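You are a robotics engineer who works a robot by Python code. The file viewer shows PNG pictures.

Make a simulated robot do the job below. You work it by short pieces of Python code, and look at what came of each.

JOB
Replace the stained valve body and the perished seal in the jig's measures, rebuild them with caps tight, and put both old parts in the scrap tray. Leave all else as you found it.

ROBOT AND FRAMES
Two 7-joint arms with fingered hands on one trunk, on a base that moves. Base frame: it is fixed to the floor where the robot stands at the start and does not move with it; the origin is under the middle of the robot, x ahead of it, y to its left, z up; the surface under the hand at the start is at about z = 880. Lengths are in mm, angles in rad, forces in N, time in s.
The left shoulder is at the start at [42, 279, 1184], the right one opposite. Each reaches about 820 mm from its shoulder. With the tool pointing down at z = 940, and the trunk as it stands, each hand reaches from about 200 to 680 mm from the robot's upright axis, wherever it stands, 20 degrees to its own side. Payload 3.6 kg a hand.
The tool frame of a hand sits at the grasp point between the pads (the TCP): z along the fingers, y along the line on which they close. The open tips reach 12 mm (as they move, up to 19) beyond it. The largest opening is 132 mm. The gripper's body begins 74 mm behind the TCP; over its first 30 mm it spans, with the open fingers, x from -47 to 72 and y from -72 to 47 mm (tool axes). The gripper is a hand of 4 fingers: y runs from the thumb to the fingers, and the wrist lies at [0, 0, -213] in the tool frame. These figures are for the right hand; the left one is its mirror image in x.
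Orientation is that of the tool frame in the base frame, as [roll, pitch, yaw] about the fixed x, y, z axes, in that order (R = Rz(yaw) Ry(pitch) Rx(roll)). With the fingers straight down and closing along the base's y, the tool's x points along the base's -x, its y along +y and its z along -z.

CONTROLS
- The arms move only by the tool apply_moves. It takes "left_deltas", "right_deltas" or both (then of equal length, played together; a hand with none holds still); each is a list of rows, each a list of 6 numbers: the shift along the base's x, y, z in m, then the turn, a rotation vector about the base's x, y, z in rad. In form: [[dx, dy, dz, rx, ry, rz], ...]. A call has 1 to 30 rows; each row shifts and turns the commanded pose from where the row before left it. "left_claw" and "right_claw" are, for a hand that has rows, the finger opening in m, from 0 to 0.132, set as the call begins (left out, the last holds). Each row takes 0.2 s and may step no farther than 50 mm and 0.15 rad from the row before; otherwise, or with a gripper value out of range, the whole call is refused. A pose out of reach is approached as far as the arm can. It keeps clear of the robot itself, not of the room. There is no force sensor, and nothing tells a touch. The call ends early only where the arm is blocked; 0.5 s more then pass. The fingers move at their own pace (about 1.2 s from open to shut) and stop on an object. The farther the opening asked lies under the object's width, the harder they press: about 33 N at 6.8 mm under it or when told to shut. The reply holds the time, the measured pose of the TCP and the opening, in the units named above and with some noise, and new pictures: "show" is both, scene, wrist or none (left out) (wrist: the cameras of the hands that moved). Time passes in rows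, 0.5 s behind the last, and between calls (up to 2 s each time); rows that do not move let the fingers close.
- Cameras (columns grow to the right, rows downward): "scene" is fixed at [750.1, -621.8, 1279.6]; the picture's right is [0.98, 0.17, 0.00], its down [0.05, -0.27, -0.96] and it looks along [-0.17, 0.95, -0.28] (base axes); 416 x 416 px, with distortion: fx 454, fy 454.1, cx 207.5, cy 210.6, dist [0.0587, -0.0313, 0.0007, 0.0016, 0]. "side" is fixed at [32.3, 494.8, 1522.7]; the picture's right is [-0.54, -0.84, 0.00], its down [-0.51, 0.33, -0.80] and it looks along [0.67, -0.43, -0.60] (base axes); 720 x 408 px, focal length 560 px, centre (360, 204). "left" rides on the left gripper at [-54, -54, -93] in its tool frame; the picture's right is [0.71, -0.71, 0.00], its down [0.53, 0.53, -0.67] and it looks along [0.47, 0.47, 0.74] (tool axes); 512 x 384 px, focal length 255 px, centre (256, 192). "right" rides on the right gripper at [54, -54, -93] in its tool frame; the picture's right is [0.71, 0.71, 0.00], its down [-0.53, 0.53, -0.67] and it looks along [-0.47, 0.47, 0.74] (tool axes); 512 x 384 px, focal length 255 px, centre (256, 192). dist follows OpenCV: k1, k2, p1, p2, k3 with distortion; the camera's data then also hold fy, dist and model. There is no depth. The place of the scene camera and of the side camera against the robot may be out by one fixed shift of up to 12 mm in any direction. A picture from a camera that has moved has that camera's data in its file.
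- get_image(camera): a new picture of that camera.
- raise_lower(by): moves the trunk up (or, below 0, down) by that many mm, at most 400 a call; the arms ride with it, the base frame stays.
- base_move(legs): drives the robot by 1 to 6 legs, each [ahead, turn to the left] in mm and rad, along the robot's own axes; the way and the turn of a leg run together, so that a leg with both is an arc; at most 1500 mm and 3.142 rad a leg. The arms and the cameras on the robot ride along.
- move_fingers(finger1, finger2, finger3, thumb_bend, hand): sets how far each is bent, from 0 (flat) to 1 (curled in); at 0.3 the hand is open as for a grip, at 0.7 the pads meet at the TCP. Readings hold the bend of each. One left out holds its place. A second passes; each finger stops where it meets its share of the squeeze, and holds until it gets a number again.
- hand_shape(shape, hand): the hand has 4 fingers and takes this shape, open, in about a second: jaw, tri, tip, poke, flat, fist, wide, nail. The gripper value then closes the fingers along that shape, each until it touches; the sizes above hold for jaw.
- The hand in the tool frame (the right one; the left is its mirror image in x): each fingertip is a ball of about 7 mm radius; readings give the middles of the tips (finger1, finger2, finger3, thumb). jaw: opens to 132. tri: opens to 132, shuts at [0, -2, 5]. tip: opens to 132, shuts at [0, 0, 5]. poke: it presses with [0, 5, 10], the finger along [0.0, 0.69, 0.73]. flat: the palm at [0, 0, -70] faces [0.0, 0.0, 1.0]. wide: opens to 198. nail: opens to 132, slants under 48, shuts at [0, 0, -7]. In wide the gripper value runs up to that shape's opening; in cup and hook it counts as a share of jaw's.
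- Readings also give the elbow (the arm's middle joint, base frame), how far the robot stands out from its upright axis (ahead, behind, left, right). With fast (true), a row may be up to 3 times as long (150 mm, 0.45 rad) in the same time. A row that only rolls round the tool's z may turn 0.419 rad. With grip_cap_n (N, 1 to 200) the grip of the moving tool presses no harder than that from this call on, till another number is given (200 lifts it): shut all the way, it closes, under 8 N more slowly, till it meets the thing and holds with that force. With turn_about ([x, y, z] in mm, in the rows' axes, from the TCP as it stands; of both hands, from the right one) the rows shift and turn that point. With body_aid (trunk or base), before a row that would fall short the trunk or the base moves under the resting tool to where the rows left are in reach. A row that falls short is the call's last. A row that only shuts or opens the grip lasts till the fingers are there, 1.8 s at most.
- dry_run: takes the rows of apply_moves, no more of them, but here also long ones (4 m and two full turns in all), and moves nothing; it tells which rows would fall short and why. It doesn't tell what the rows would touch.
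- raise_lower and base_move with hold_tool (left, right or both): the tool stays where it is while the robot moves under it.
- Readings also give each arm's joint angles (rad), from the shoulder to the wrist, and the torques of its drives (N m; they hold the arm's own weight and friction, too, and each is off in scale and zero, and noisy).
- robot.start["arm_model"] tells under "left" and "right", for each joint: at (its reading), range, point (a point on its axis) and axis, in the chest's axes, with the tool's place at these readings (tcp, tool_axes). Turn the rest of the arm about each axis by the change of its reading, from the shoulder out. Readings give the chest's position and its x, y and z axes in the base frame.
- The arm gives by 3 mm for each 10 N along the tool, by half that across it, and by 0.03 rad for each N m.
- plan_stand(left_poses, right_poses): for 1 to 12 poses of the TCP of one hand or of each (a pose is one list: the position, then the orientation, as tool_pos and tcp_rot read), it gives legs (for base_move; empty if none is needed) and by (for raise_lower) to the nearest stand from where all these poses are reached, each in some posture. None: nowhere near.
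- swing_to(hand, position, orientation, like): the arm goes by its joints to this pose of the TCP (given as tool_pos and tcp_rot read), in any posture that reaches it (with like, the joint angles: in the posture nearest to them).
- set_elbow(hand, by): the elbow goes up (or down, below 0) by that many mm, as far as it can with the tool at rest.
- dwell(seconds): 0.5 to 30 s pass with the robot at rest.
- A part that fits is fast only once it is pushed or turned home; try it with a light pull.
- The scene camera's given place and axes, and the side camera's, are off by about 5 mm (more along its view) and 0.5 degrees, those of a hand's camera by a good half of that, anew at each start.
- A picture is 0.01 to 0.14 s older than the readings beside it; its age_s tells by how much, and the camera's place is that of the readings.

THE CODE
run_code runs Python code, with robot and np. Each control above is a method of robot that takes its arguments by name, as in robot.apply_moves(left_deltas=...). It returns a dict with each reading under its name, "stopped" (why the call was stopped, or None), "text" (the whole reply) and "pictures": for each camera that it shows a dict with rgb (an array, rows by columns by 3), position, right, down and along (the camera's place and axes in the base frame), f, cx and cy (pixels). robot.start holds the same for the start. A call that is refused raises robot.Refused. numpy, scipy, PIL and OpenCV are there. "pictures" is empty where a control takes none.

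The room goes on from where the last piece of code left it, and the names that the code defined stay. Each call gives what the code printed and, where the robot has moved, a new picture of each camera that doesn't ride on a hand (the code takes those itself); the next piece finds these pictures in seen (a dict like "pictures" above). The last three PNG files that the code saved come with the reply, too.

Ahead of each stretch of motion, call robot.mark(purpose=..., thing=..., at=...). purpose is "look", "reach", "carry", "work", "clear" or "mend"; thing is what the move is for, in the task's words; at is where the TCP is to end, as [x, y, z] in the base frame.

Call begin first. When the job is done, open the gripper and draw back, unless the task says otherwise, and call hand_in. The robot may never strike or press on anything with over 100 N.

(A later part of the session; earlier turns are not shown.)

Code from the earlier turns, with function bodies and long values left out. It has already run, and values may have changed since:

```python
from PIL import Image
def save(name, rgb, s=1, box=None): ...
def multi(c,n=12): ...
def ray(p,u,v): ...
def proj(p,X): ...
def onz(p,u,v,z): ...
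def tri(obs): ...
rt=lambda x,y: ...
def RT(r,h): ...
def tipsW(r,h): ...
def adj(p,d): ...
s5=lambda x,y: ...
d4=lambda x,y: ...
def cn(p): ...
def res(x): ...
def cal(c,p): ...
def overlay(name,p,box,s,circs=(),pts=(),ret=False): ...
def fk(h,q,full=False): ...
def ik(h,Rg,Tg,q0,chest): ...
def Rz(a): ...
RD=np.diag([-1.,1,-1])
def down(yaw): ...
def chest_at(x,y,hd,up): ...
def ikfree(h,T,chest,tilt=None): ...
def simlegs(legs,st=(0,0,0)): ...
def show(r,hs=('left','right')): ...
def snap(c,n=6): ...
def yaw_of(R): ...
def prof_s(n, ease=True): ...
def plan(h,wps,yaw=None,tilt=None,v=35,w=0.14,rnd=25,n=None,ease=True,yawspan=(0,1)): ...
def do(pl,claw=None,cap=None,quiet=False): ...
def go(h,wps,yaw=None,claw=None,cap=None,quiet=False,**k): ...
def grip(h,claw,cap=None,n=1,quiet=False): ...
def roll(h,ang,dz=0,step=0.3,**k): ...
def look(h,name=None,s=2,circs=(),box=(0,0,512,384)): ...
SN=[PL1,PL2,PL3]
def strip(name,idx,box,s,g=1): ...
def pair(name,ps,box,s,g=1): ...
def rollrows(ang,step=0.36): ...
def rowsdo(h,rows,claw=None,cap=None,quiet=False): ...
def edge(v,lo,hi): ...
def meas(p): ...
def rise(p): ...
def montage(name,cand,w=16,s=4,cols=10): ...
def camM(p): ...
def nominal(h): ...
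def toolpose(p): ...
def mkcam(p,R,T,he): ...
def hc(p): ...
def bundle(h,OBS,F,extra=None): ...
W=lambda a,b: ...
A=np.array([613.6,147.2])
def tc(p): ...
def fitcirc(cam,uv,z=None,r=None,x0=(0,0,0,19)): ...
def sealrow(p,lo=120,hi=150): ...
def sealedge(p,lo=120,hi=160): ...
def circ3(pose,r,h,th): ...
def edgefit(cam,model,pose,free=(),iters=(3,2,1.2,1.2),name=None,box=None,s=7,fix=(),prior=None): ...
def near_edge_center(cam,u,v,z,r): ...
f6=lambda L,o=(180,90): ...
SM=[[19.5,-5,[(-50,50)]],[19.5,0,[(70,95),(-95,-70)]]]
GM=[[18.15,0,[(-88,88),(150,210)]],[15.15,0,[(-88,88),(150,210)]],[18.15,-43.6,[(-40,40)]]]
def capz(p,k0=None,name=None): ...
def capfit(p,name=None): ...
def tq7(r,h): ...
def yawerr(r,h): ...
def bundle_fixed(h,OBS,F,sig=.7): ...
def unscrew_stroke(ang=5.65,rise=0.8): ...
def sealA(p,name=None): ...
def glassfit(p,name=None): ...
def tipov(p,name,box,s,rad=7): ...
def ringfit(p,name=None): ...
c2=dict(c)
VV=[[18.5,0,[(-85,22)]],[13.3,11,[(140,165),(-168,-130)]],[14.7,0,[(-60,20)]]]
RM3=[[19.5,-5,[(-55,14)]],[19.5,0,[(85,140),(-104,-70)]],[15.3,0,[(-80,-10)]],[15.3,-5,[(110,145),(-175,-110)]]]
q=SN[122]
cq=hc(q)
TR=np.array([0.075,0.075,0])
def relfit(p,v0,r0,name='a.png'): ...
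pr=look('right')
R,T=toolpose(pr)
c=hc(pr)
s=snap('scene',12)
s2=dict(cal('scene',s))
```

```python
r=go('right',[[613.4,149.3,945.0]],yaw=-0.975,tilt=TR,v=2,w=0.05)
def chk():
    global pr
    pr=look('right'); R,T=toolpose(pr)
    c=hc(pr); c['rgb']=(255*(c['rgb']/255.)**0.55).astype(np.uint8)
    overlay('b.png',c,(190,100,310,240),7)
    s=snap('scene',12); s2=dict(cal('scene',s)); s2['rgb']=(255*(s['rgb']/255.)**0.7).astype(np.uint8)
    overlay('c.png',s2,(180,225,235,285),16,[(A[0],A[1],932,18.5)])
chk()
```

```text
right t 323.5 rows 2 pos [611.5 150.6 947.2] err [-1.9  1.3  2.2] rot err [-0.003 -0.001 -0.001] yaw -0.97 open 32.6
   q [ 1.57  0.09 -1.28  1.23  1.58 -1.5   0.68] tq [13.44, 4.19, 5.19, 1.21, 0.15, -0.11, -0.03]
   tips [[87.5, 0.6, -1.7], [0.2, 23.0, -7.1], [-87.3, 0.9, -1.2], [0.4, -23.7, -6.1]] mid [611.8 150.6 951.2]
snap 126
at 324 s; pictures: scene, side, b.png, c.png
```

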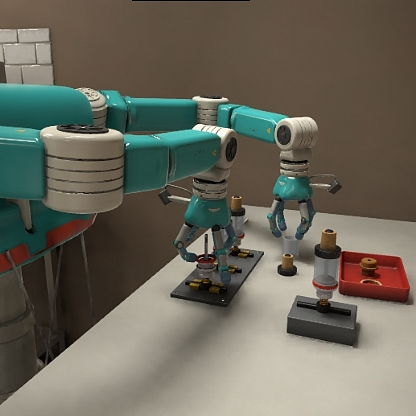

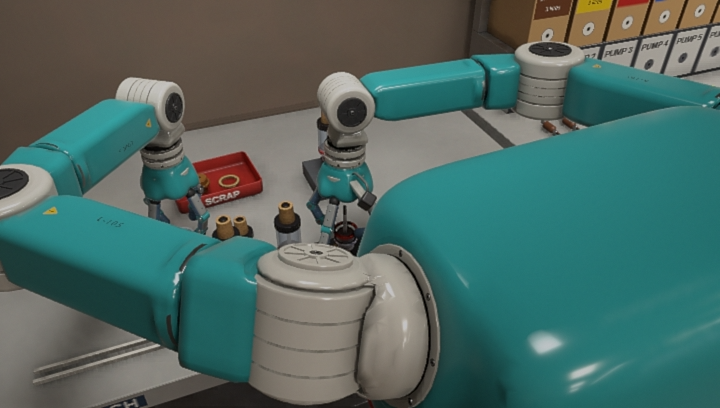

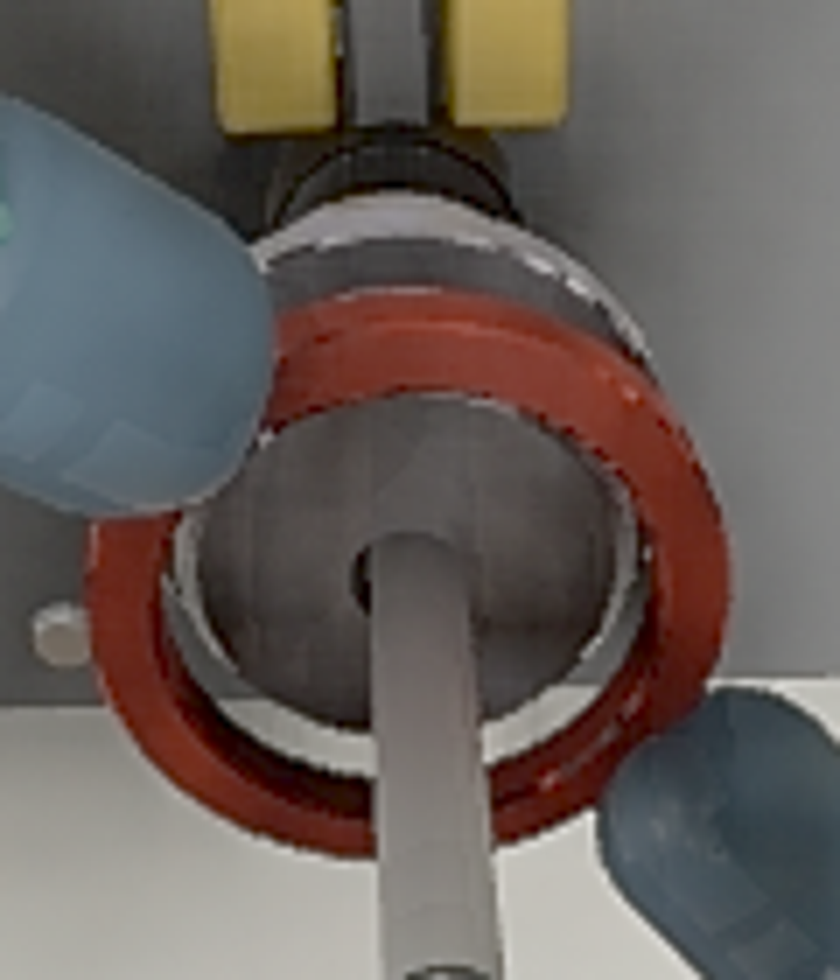

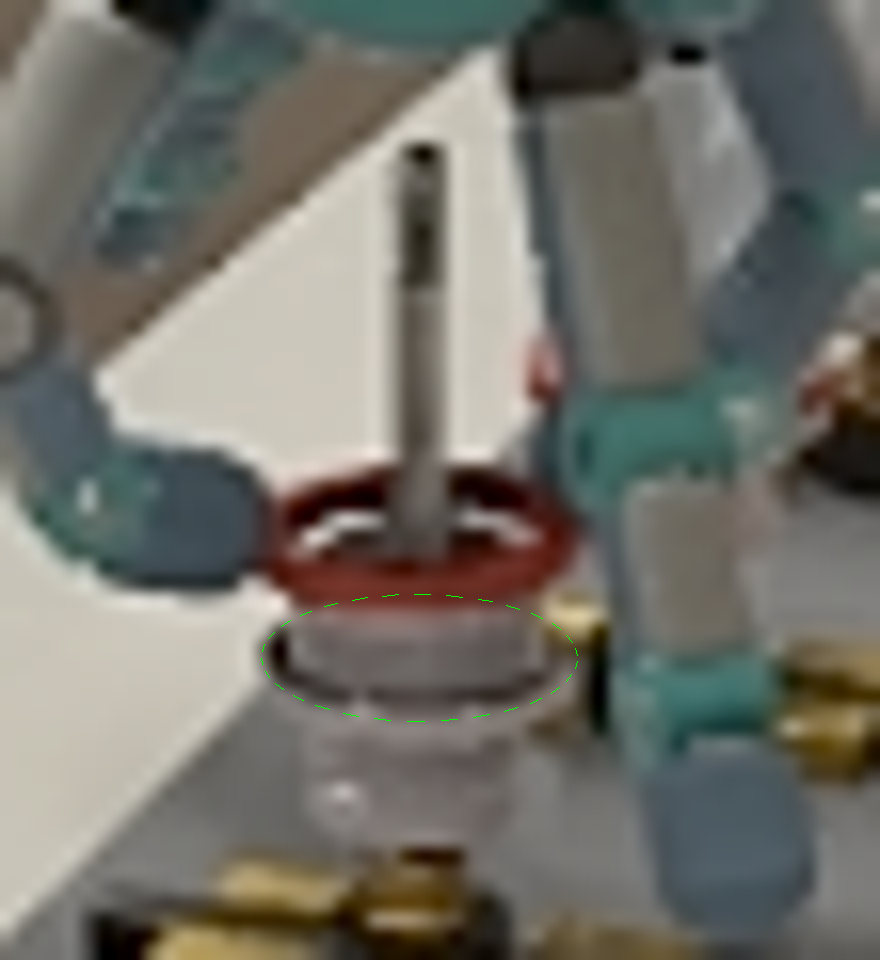

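```python
r=go('right',[[613.2,149.3,940.0]],yaw=-0.975,tilt=TR,v=2.5,w=0.05)
chk()
```

```text
right t 324.8 rows 4 pos [611.7 149.6 940.5] err [-1.5  0.3  0.5] rot err [-0.003 -0.001  0.001] yaw -0.97 open 32.6
   q [ 1.56  0.08 -1.28  1.23  1.58 -1.49  0.68] tq [13.2, 4.3, 5.3, 1.31, 0.14, -0.13, -0.02]
   tips [[87.5, 0.6, -1.7], [0.2, 23.0, -7.1], [-87.3, 0.9, -1.2], [0.4, -23.7, -6.1]] mid [612.  149.6 944.5]
snap 127
at 325 s; pictures: scene, side, b.png, c.png
```

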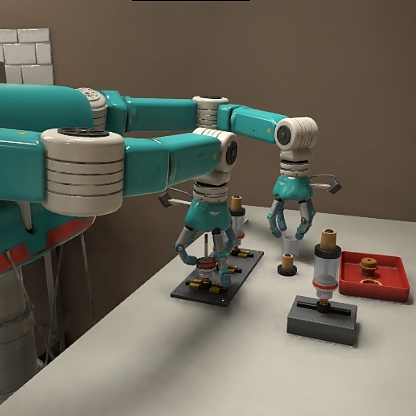

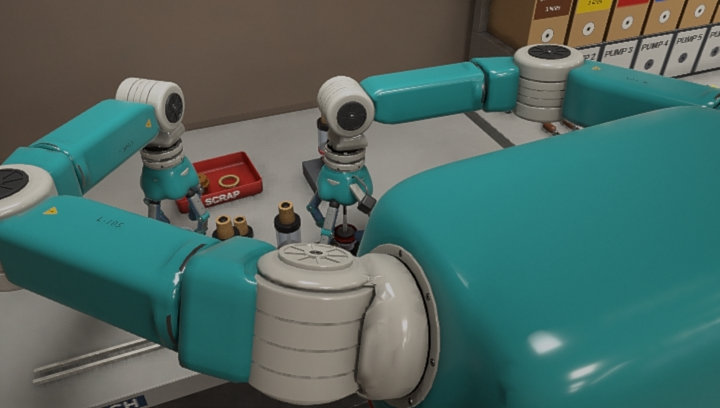

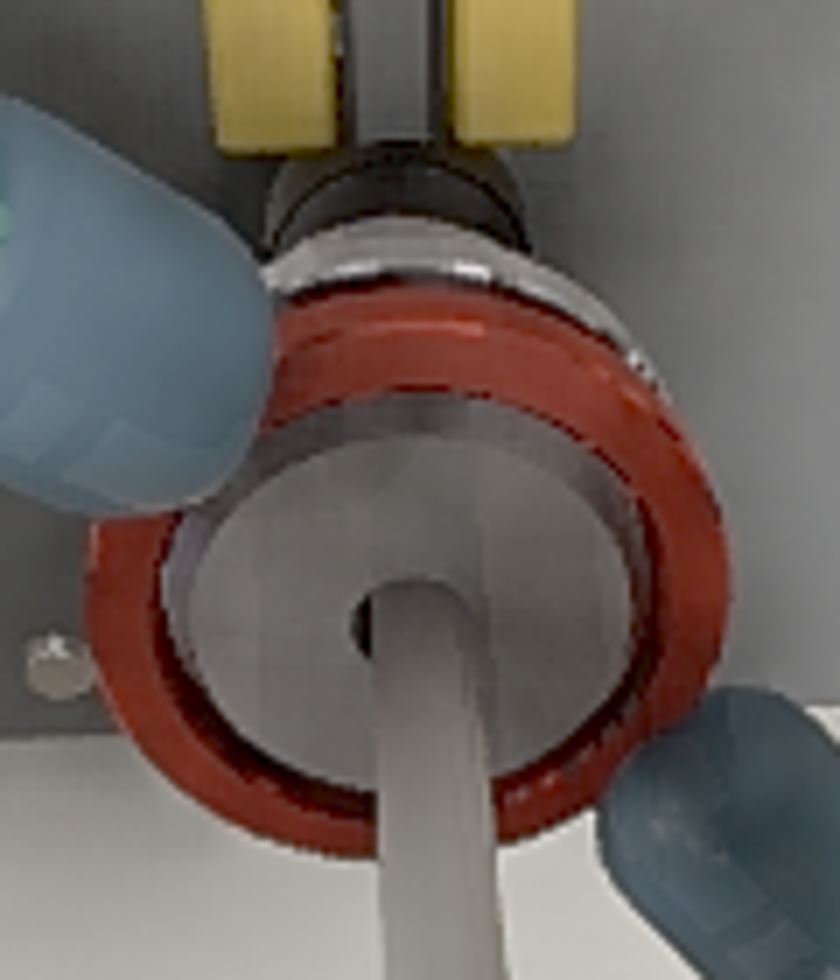

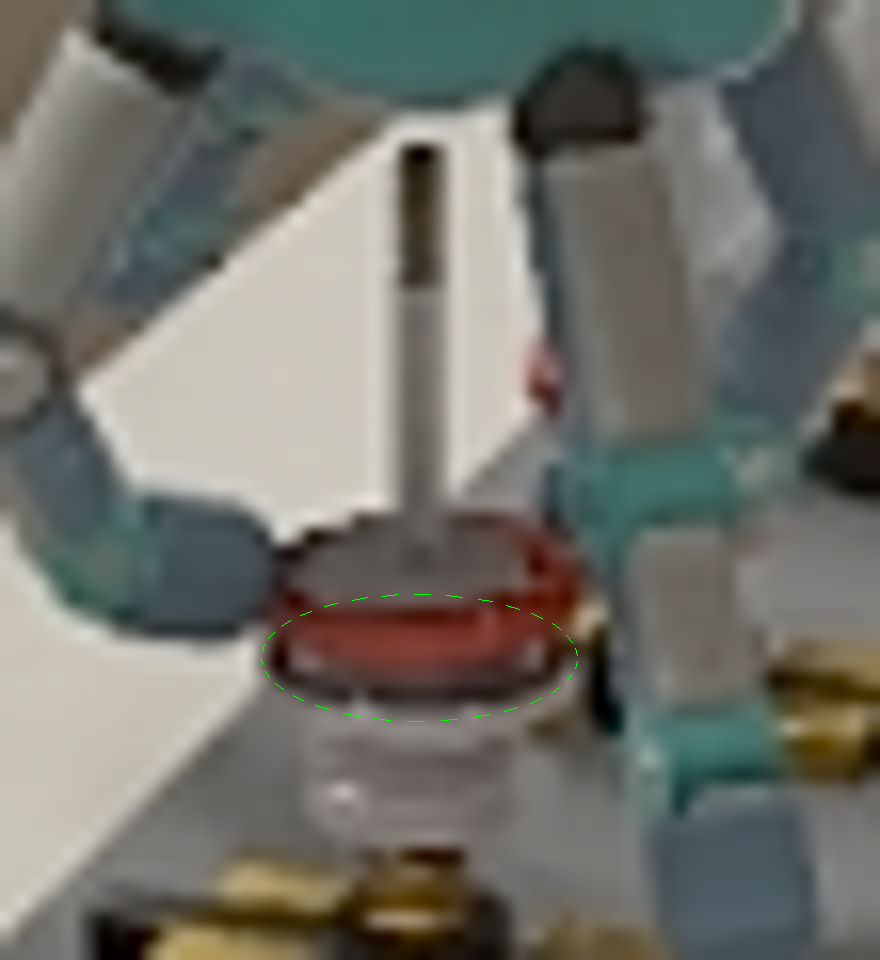

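```python
r=go('right',[[613.2,149.3,935.8]],yaw=-0.975,tilt=TR,v=2.5,w=0.05)
robot.mark(purpose='clear',thing="new seal",at=[613,149,1040])
r=grip('right',48)
chk()
```

```text
right t 325.6 rows 2 pos [612.7 147.3 935.8] err [-0.5 -2.   0. ] rot err [-0.003 -0.003 -0.001] yaw -0.97 open 32.6
   q [ 1.55  0.09 -1.29  1.23  1.57 -1.49  0.68] tq [12.98, 4.19, 4.88, 1.26, -0.01, -0.01, -0.08]
   tips [[87.5, 0.6, -1.7], [0.2, 23.0, -7.1], [-87.3, 0.9, -1.2], [0.4, -23.7, -6.1]] mid [613.  147.3 939.8]
right t 326.9 rows 1 pos [612.8 147.2 935.7] err [-0.4 -2.1 -0.1] rot err [-0.003 -0.003 -0.001] yaw -0.97 open 48.8
   q [ 1.55  0.09 -1.29  1.23  1.57 -1.49  0.68] tq [13.24, 3.48, 5.21, 0.97, 0.08, -0.06, -0.06]
   tips [[91.6, 0.0, -5.1], [0.0, 30.7, -7.6], [-91.0, 0.4, -4.7], [-0.2, -31.4, -6.6]] mid [613.1 146.8 941.7]
snap 128
at 327 s; pictures: scene, side, b.png, c.png
```

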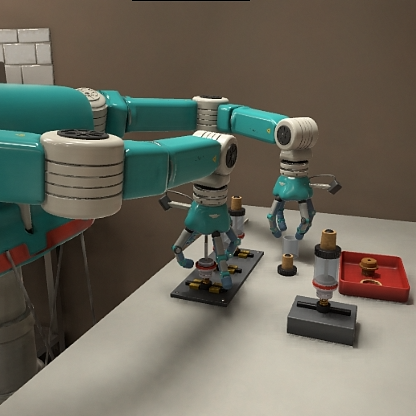

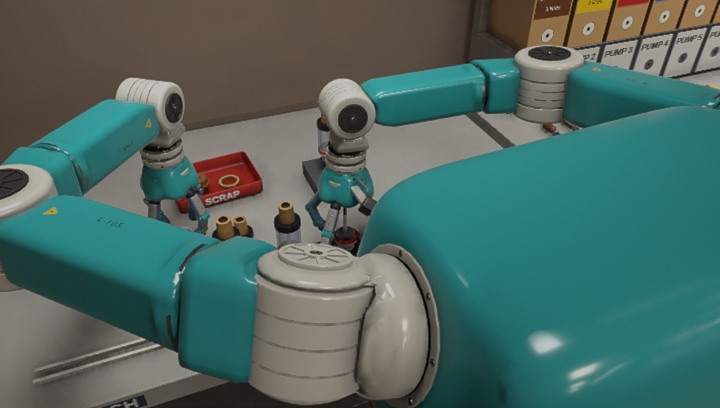

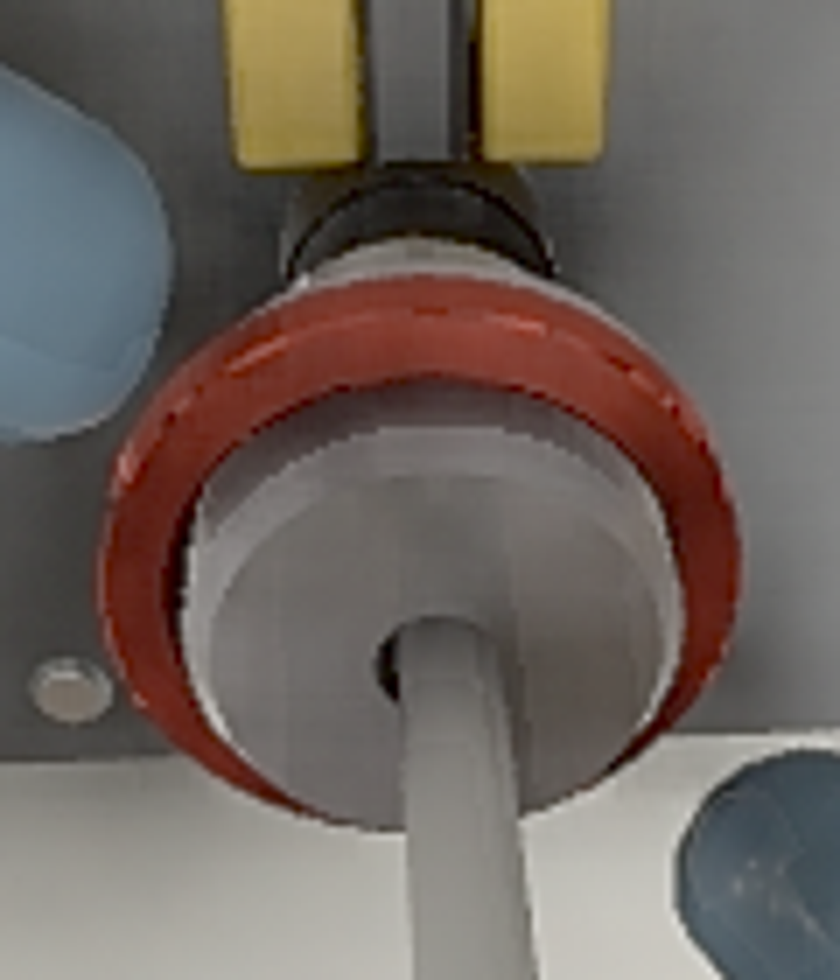

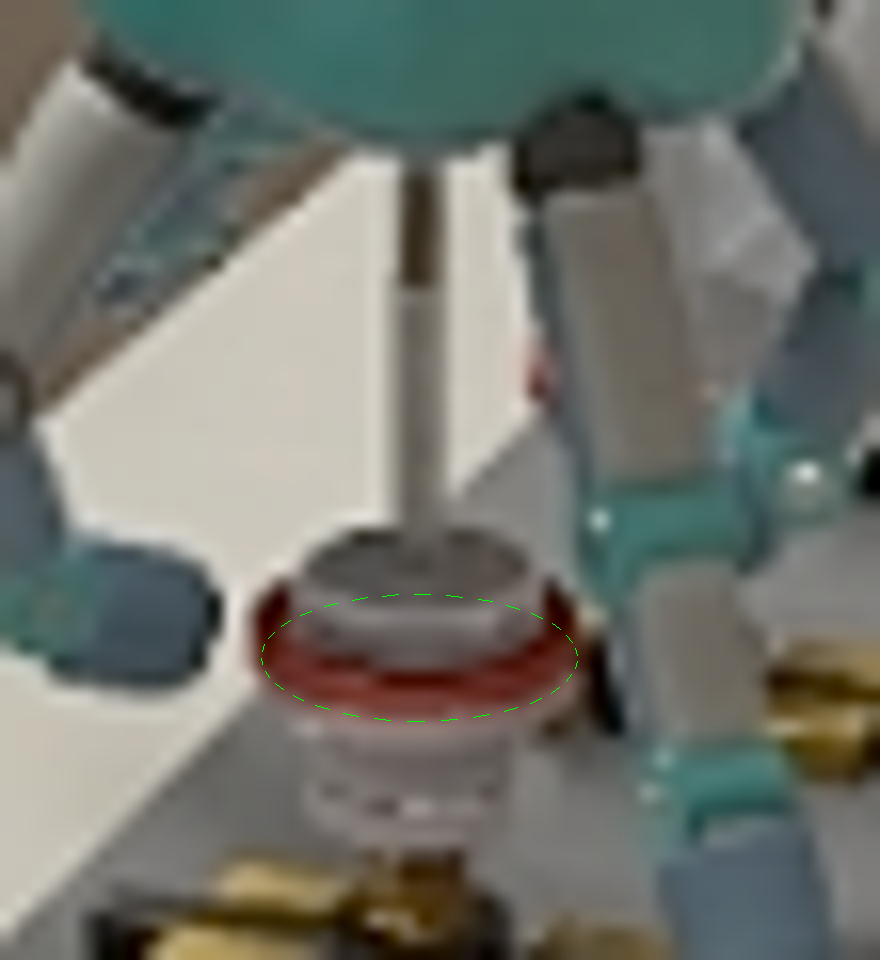

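```python
p=look('left')
k,_=edgefit(hc(p),GM,[770.1,360,924.8,0,0],iters=(3,2,1.5,1.2))
PR=plan('right',[[613.2,149.3,1045],[490,-180,1070]],yaw=-0.19,rnd=30,v=38,yawspan=(0.3,1))
d=robot.dry_run(right_deltas=PR[0]); print(len(PR[0]),d['text'][:200])
PL=plan('left',[[k[0]+2.2,k[1]+1.8,916.5]],yaw=0.58,n=8)
robot.mark(purpose='reach',thing="glass (left hand); the right hand draws back from the new seal",at=[770,360,916])
if 'every row' in d['text']:
    r=do({'left':PL,'right':PR})
    p=look('left'); kg=glassfit(p,'a.png')
    s=snap('scene',12); s2=dict(cal('scene',s)); s2['rgb']=(255*(s['rgb']/255.)**0.7).astype(np.uint8)
    overlay('c.png',s2,(170,195,270,305),9,[])
```

```text
snap 129
pose [770.459 359.083 925.167   0.002  -0.009] rms 0.41 [(18.15, 0), (15.15, 0), (18.15, -43.6)]
15 every row is in reach
right fingertips at the last pose, as now bent (base frame): [[400.0, -162.0, 1076.0], [495.0, -149.0, 1078.0], [578.0, -196.0, 1077.0], [483.0, -210.0, 1079.0]]
left t 330.4 rows 15 pos [769.9 359.8 916.9] err [-2.8 -1.1  0.4] rot err [ 0.004 -0.001 -0.008] yaw 0.58 open 48.3
   q [ 1.2   1.07 -1.2   1.48 -1.62  1.46 -0.19] tq [12.91, 6.14, 5.07, 0.25, 0.05, -0.03, -0.19]
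   tips [[-29.8, 0.5, 5.2], [-0.6, 30.1, 5.0], [31.8, -0.1, 5.2], [0.2, -30.9, 5.2]] mid [769.6 359.5 911.7]
right t 330.4 rows 15 pos [ 489.4 -180.1 1069.7] err [-0.6 -0.1 -0.3] rot err [-0.001 -0.001  0.004] yaw -0.19 open 48.8
   q [ 1.35  1.22 -0.88  2.31  1.86 -1.74 -0.12] tq [9.33, 3.69, 4.16, -1.04, -0.06, -0.07, -0.09]
   tips [[97.7, 0.3, -9.8], [0.0, 30.7, -7.6], [-95.0, -0.7, -8.0], [-0.2, -31.4, -6.6]] mid [ 488.7 -180.2 1077.7]
snap 130
glass [-0.29 -0.41  8.11 -0.01 -0.  ] rms 0.39 top [770.6 359.7 925.6]
at 330 s; pictures: scene, side, a.png, c.png
```

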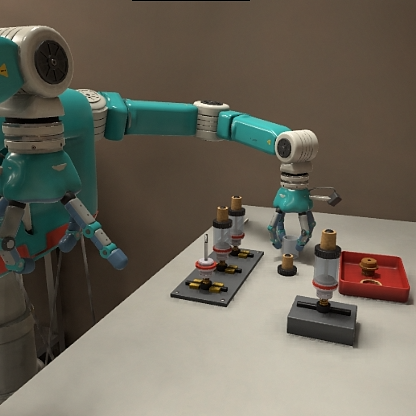

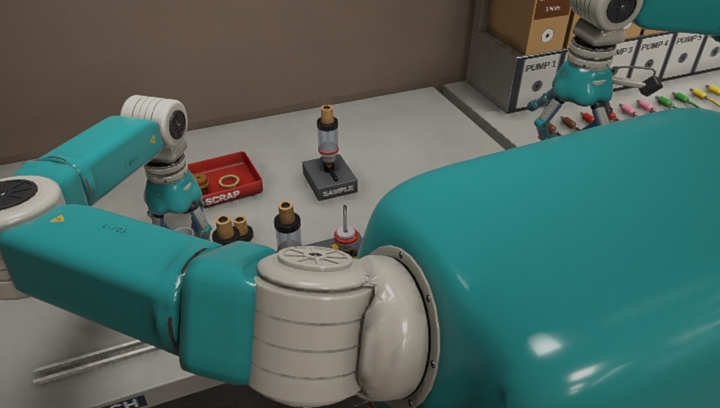

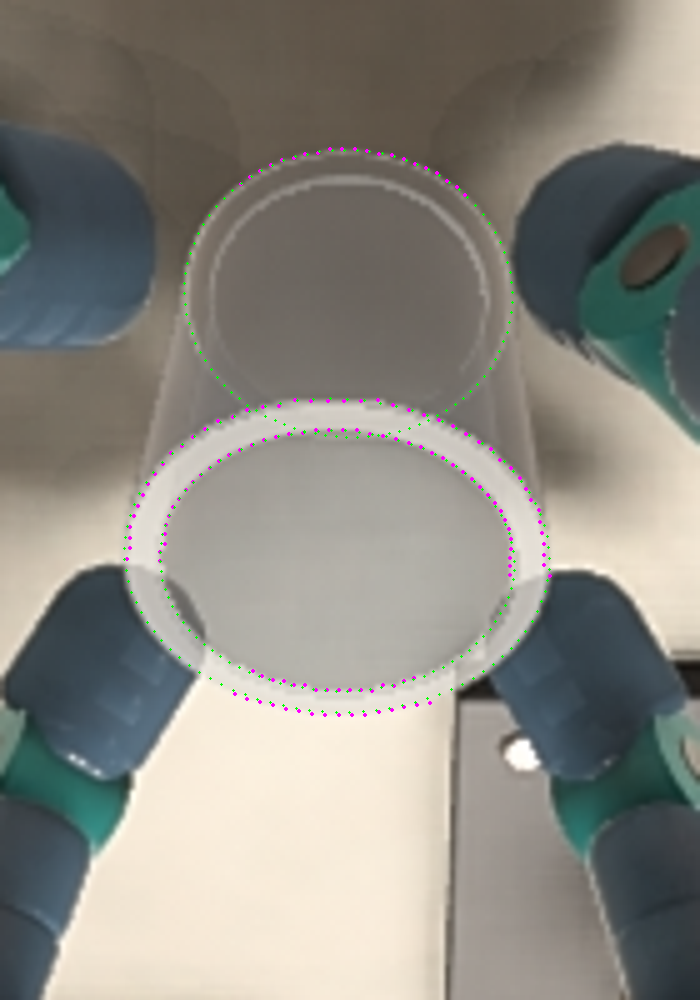

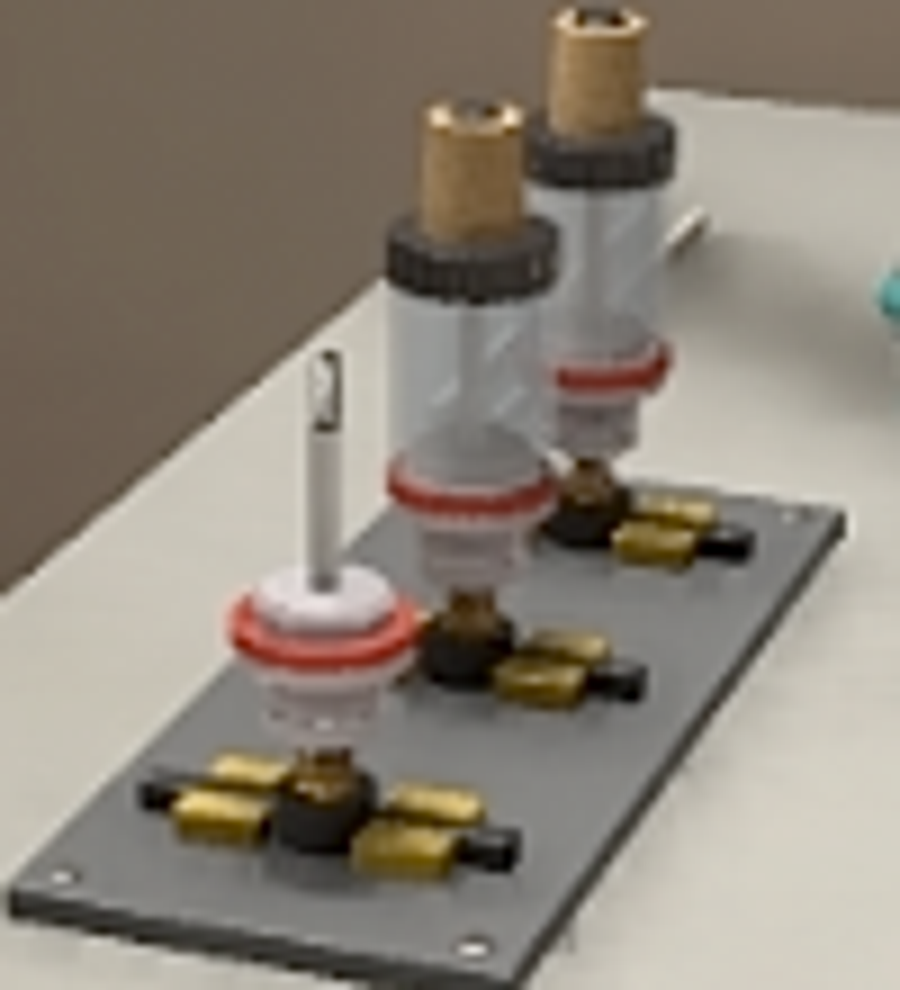

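```python
r=grip('left',20,cap=7)
p=look('left'); kg=glassfit(p)
robot.mark(purpose='carry',thing="glass, onto the new seal",at=[614,147,972])
r=go('left',[[771.5,360.9,1078],[615,148.2,1078],[615,148.2,990]],yaw=0.58,rnd=35,v=38)
p=look('left'); kg=glassfit(p,'a.png')
k,_=edgefit(hc(p),SM,[A[0],A[1],937.3,0,0],iters=(2.5,1.5,1.2),fix=(2,3,4),name='b.png',box=(190,70,310,220),s=7)
```

```text
left t 331.5 rows 1 pos [769.7 359.6 916.8] err [-3.  -1.3  0.3] rot err [ 0.004 -0.001 -0.008] yaw 0.58 open 35.9
   q [ 1.2   1.07 -1.2   1.49 -1.62  1.46 -0.19] tq [12.86, 5.47, 5.32, 0.09, 0.07, -0.03, -0.19]
   tips [[-22.1, 0.7, 4.5], [-0.5, 22.9, 5.5], [23.4, 0.3, 4.1], [0.2, -22.9, 4.3]] mid [769.4 359.7 912.2]
snap 131
glass [ 0.21 -0.86  9.14 -0.   -0.  ] rms 0.34 top [771.  359.4 926.6]
left t 335.2 rows 16 pos [610.9 147.6 991.2] err [-4.1 -0.6  1.2] rot err [ 0.004 -0.001 -0.008] yaw 0.58 open 35.0
   q [ 1.45  0.74 -1.2   1.93 -1.55  1.61  0.63] tq [12.55, 4.25, 5.22, -0.04, 0.04, -0.04, -0.26]
   tips [[-23.3, -0.5, 5.0], [-0.1, 21.6, 5.4], [23.4, 0.3, 4.1], [0.2, -22.9, 4.3]] mid [611.1 147.3 986.5]
snap 132
glass [ 0.37 -1.2   9.14  0.   -0.  ] rms 0.39 top [ 612.5  146.6 1000.3]
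pose [613.513 146.184 937.3     0.      0.   ] rms 0.53 [(19.5, -5), (19.5, 0)]
at 335 s; pictures: scene, side, a.png, b.png
```

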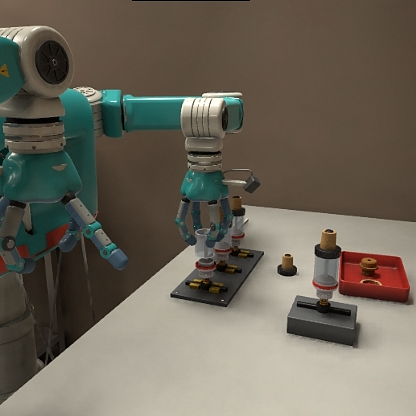

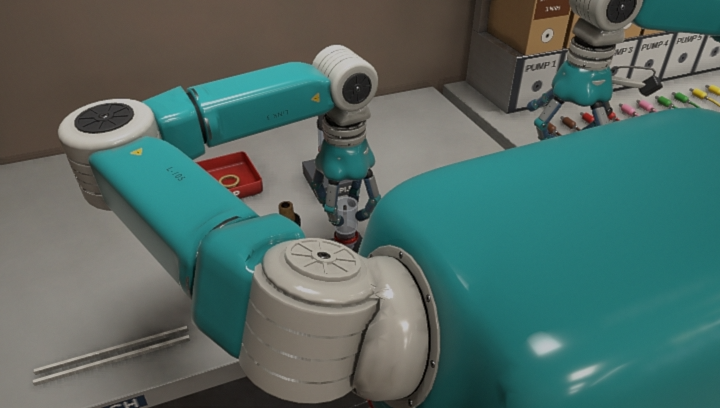

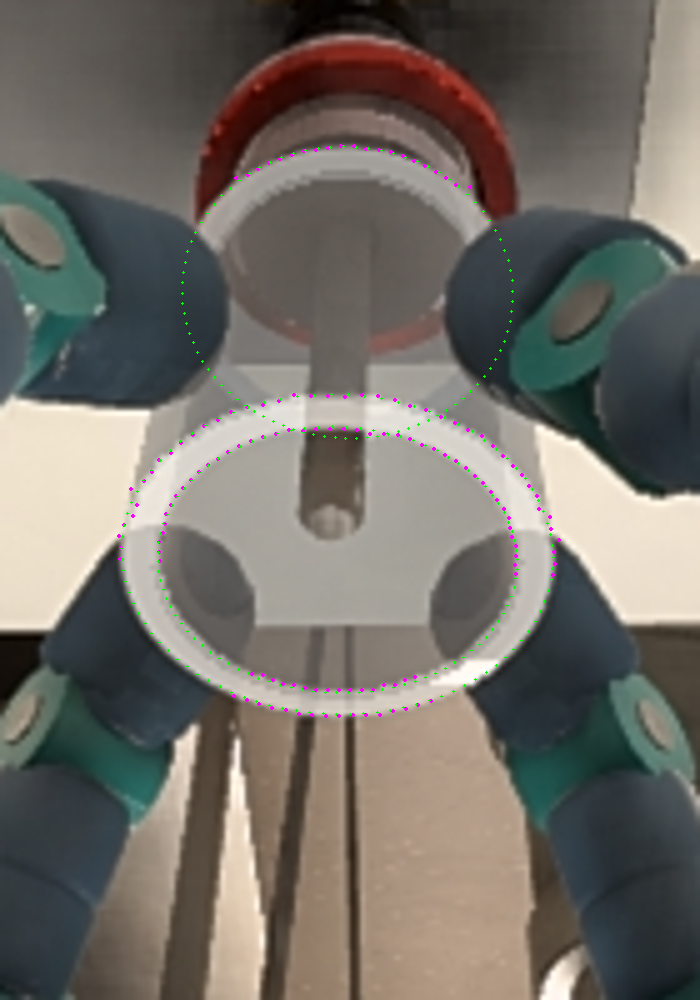

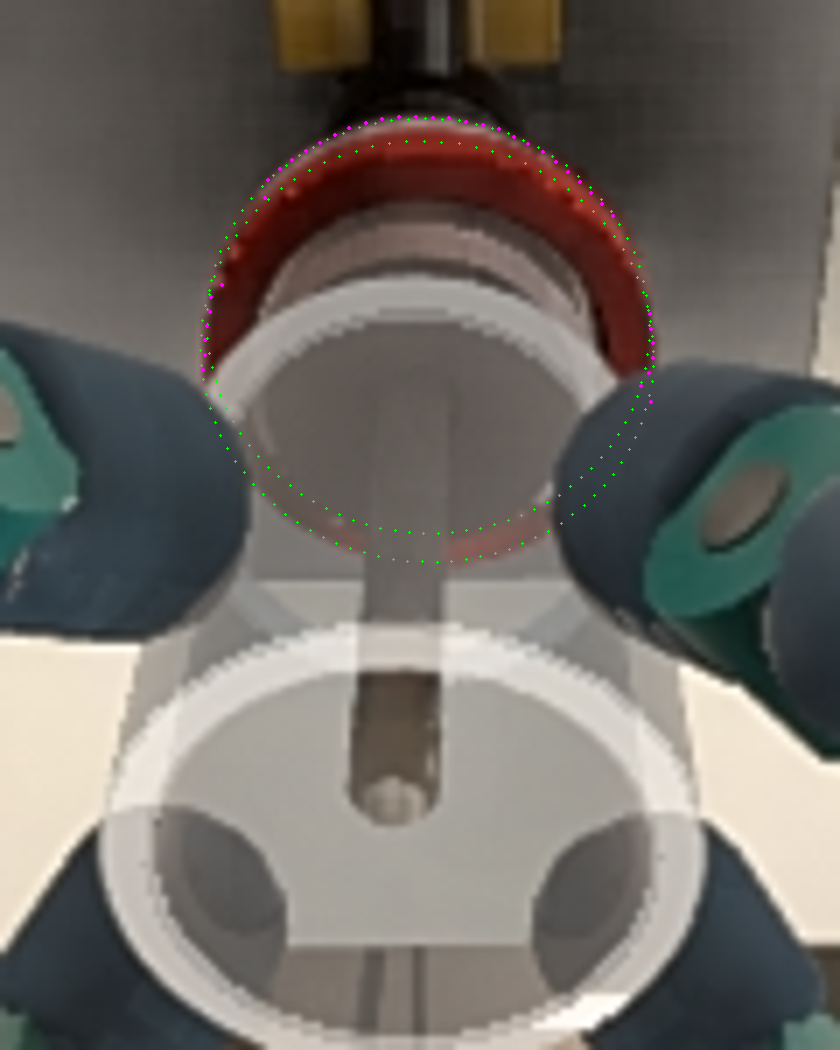

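```python
r=go('left',[[615.0,148.2,980]],yaw=0.58,v=4)
p=look('left'); kg=glassfit(p)
overlay('b.png',hc(p),(190,70,310,200),8,[(613.0,146.9,937.3,19.5),(613.0,146.9,937.3,14.7)])
s=snap('scene',12); s2=dict(cal('scene',s)); s2['rgb']=(255*(s['rgb']/255.)**0.7).astype(np.uint8)
overlay('c.png',s2,(180,225,235,285),16,[])
```

```text
left t 336.5 rows 4 pos [613.5 147.3 980. ] err [-1.5 -0.9  0. ] rot err [ 0.004 -0.001 -0.008] yaw 0.58 open 35.7
   q [ 1.44  0.74 -1.21  1.93 -1.57  1.6   0.63] tq [12.34, 3.13, 5.13, -0.33, 0.01, -0.08, -0.22]
   tips [[-23.3, -0.5, 5.0], [-0.1, 21.6, 5.4], [23.4, 0.3, 4.1], [0.2, -22.9, 4.3]] mid [613.7 147.  975.3]
snap 133
glass [ 0.44 -1.15  9.39 -0.   -0.01] rms 0.41 top [614.5 147.  989.4]
at 336 s; pictures: scene, side, b.png, c.png
```

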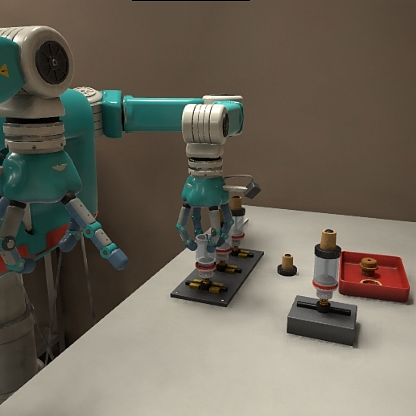

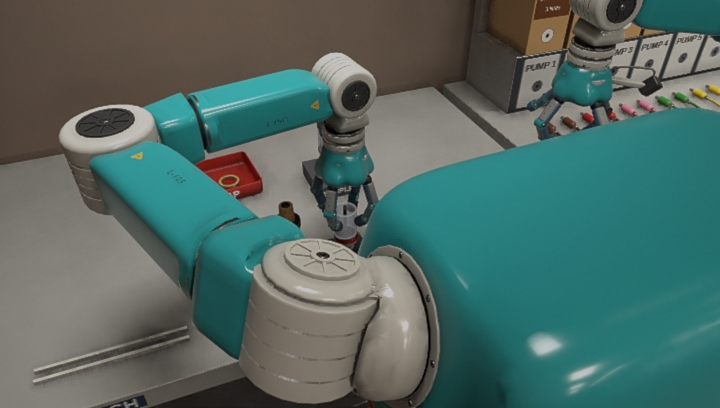

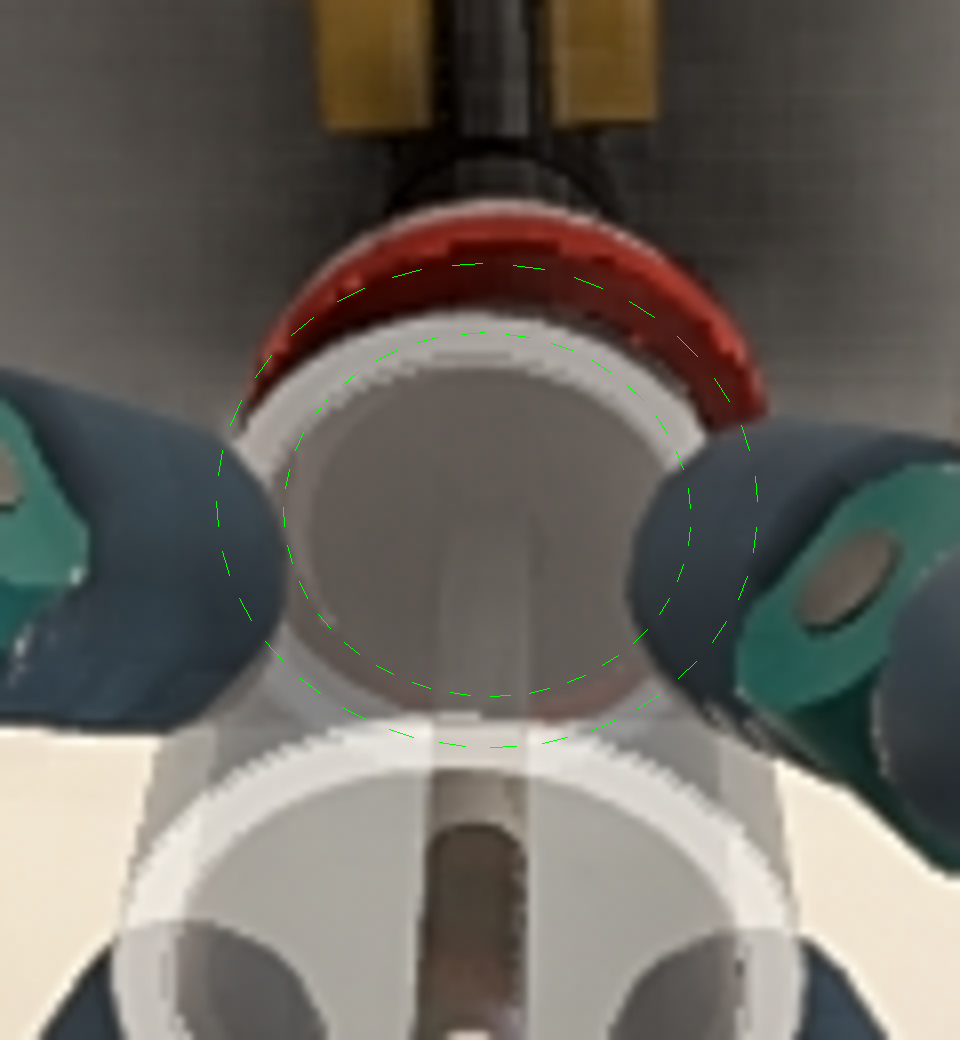

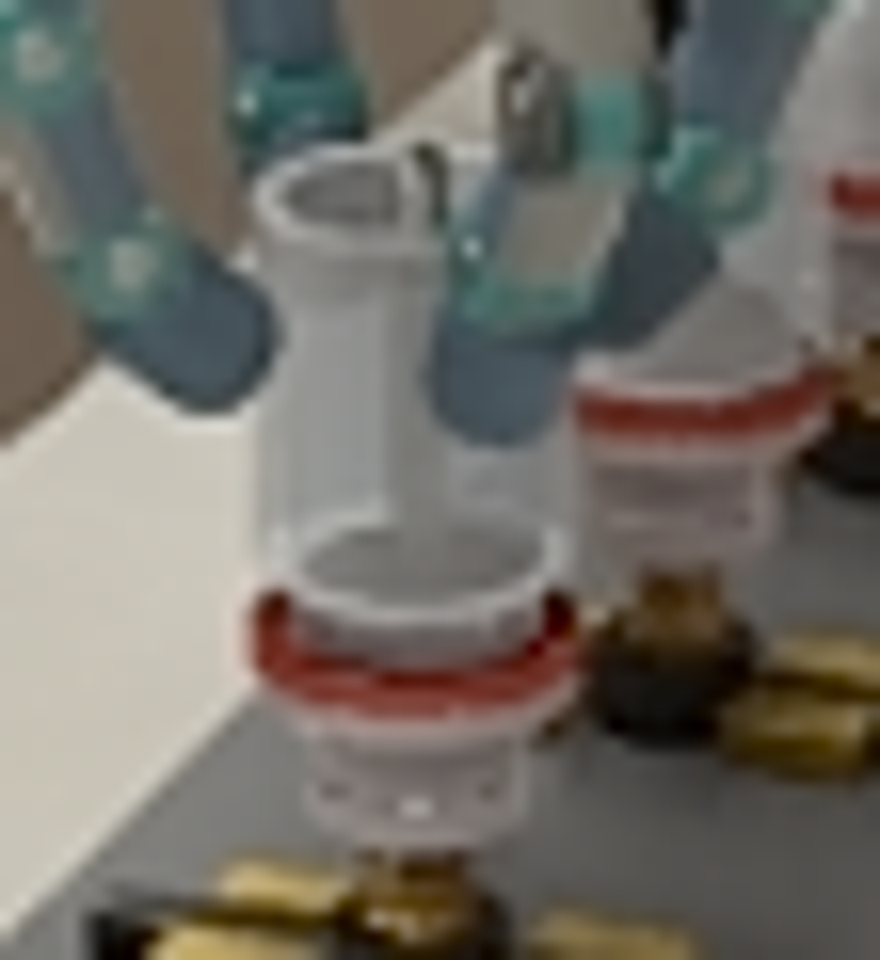

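```python
r=go('left',[[615.0,147.4,971.3]],yaw=0.58,v=3)
p=look('left'); kg=glassfit(p)
overlay('b.png',hc(p),(190,80,310,210),8,[])
s=snap('scene',12); s2=dict(cal('scene',s)); s2['rgb']=(255*(s['rgb']/255.)**0.7).astype(np.uint8)
overlay('c.png',s2,(180,225,235,285),16,[])
```

```text
left t 337.8 rows 4 pos [613.6 146.1 973.6] err [-1.4 -1.3  2.3] rot err [ 0.004 -0.006 -0.006] yaw 0.58 open 35.7
   q [ 1.42  0.73 -1.22  1.93 -1.59  1.59  0.63] tq [11.05, 2.78, 3.6, 0.01, 0.18, -0.15, -0.14]
   tips [[-23.3, -0.5, 5.0], [-0.1, 21.6, 5.4], [23.4, 0.3, 4.1], [0.2, -22.9, 4.3]] mid [613.8 145.8 968.9]
snap 134
glass [ 0.78 -1.42 10.59 -0.   -0.01] rms 0.44 top [614.3 145.5 984.7]
at 338 s; pictures: scene, side, b.png, c.png
```

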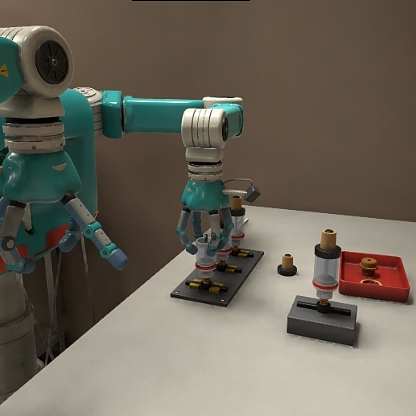

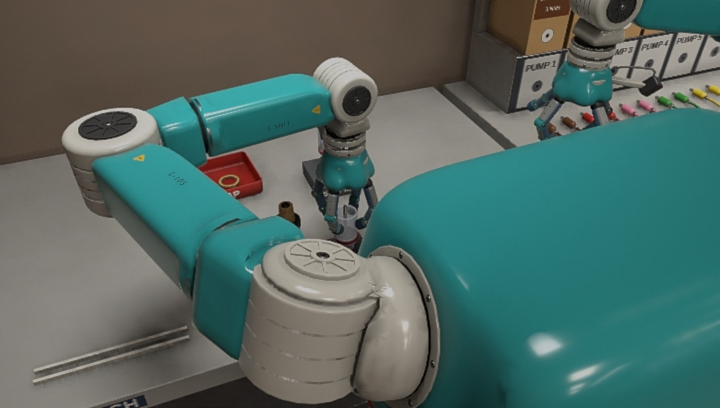

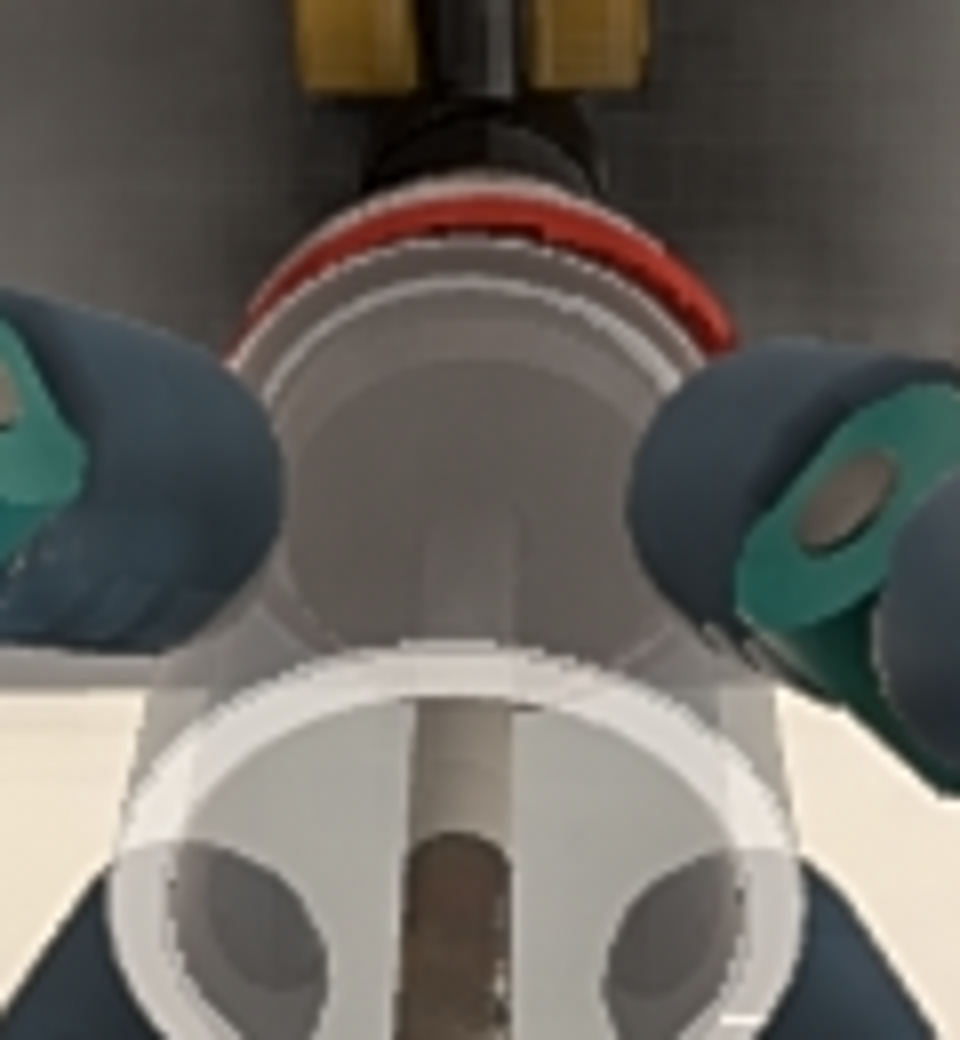

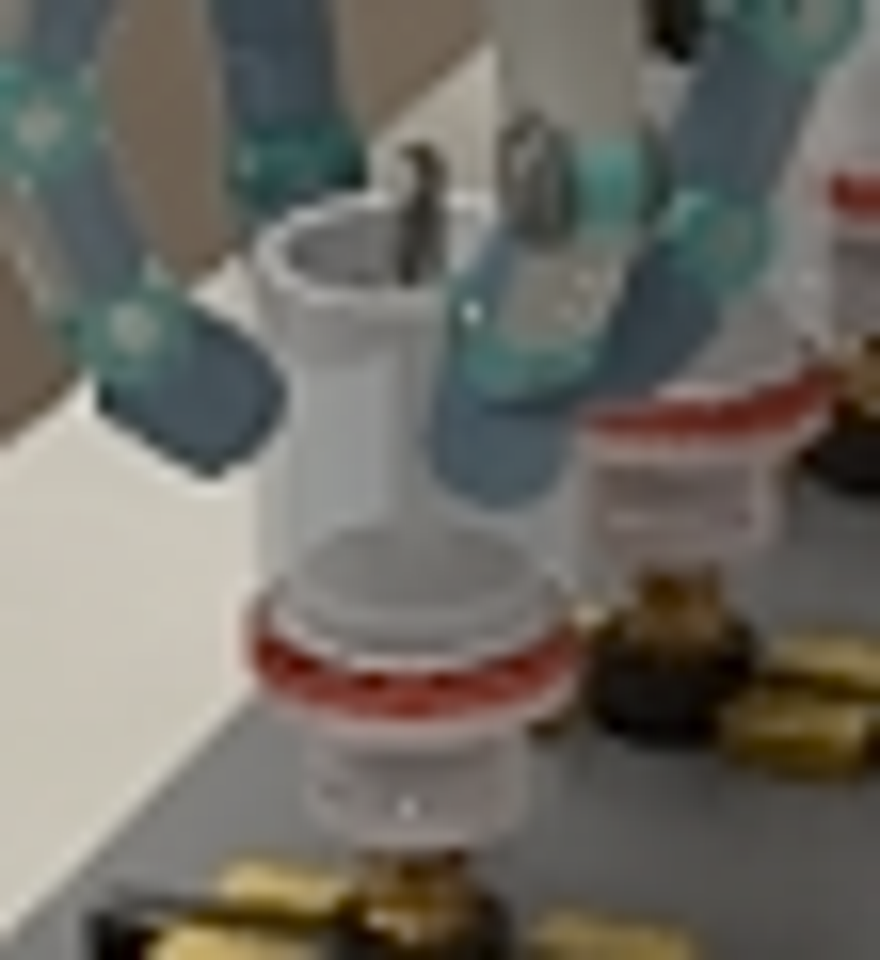

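```python
robot.mark(purpose='clear',thing="glass",at=[614,147,1040])
r=grip('left',54)
p=look('left'); kg=glassfit(p); glassfit(SN[103])
ims=[overlay('',hc(q),(190,90,310,250),5,[],ret=True) for q in (SN[103],p)]
im=Image.new('RGB',(1200,800)); im.paste(ims[0],(0,0)); im.paste(ims[1],(600,0)); im.save('b.png')
```

```text
left t 339.1 rows 1 pos [612.8 145.7 971.9] err [-2.2 -1.7  0.6] rot err [ 0.004 -0.002 -0.007] yaw 0.58 open 52.9
   q [ 1.42  0.73 -1.22  1.93 -1.6   1.59  0.63] tq [12.55, 3.58, 5.28, -0.17, 0.05, -0.05, -0.16]
   tips [[-32.8, 0.5, 4.5], [-0.2, 34.3, 6.7], [33.4, 0.7, 4.5], [0.6, -33.5, 5.1]] mid [612.3 146.  966.7]
snap 135
glass [ 0.83  0.02 10.53  0.03  0.04] rms 0.5 top [612.9 146.3 982.3]
glass [ 0.89 -1.17 13.57 -0.   -0.  ] rms 0.54 top [613.8 145.8 983.1]
at 339 s; pictures: scene, side, b.png
```

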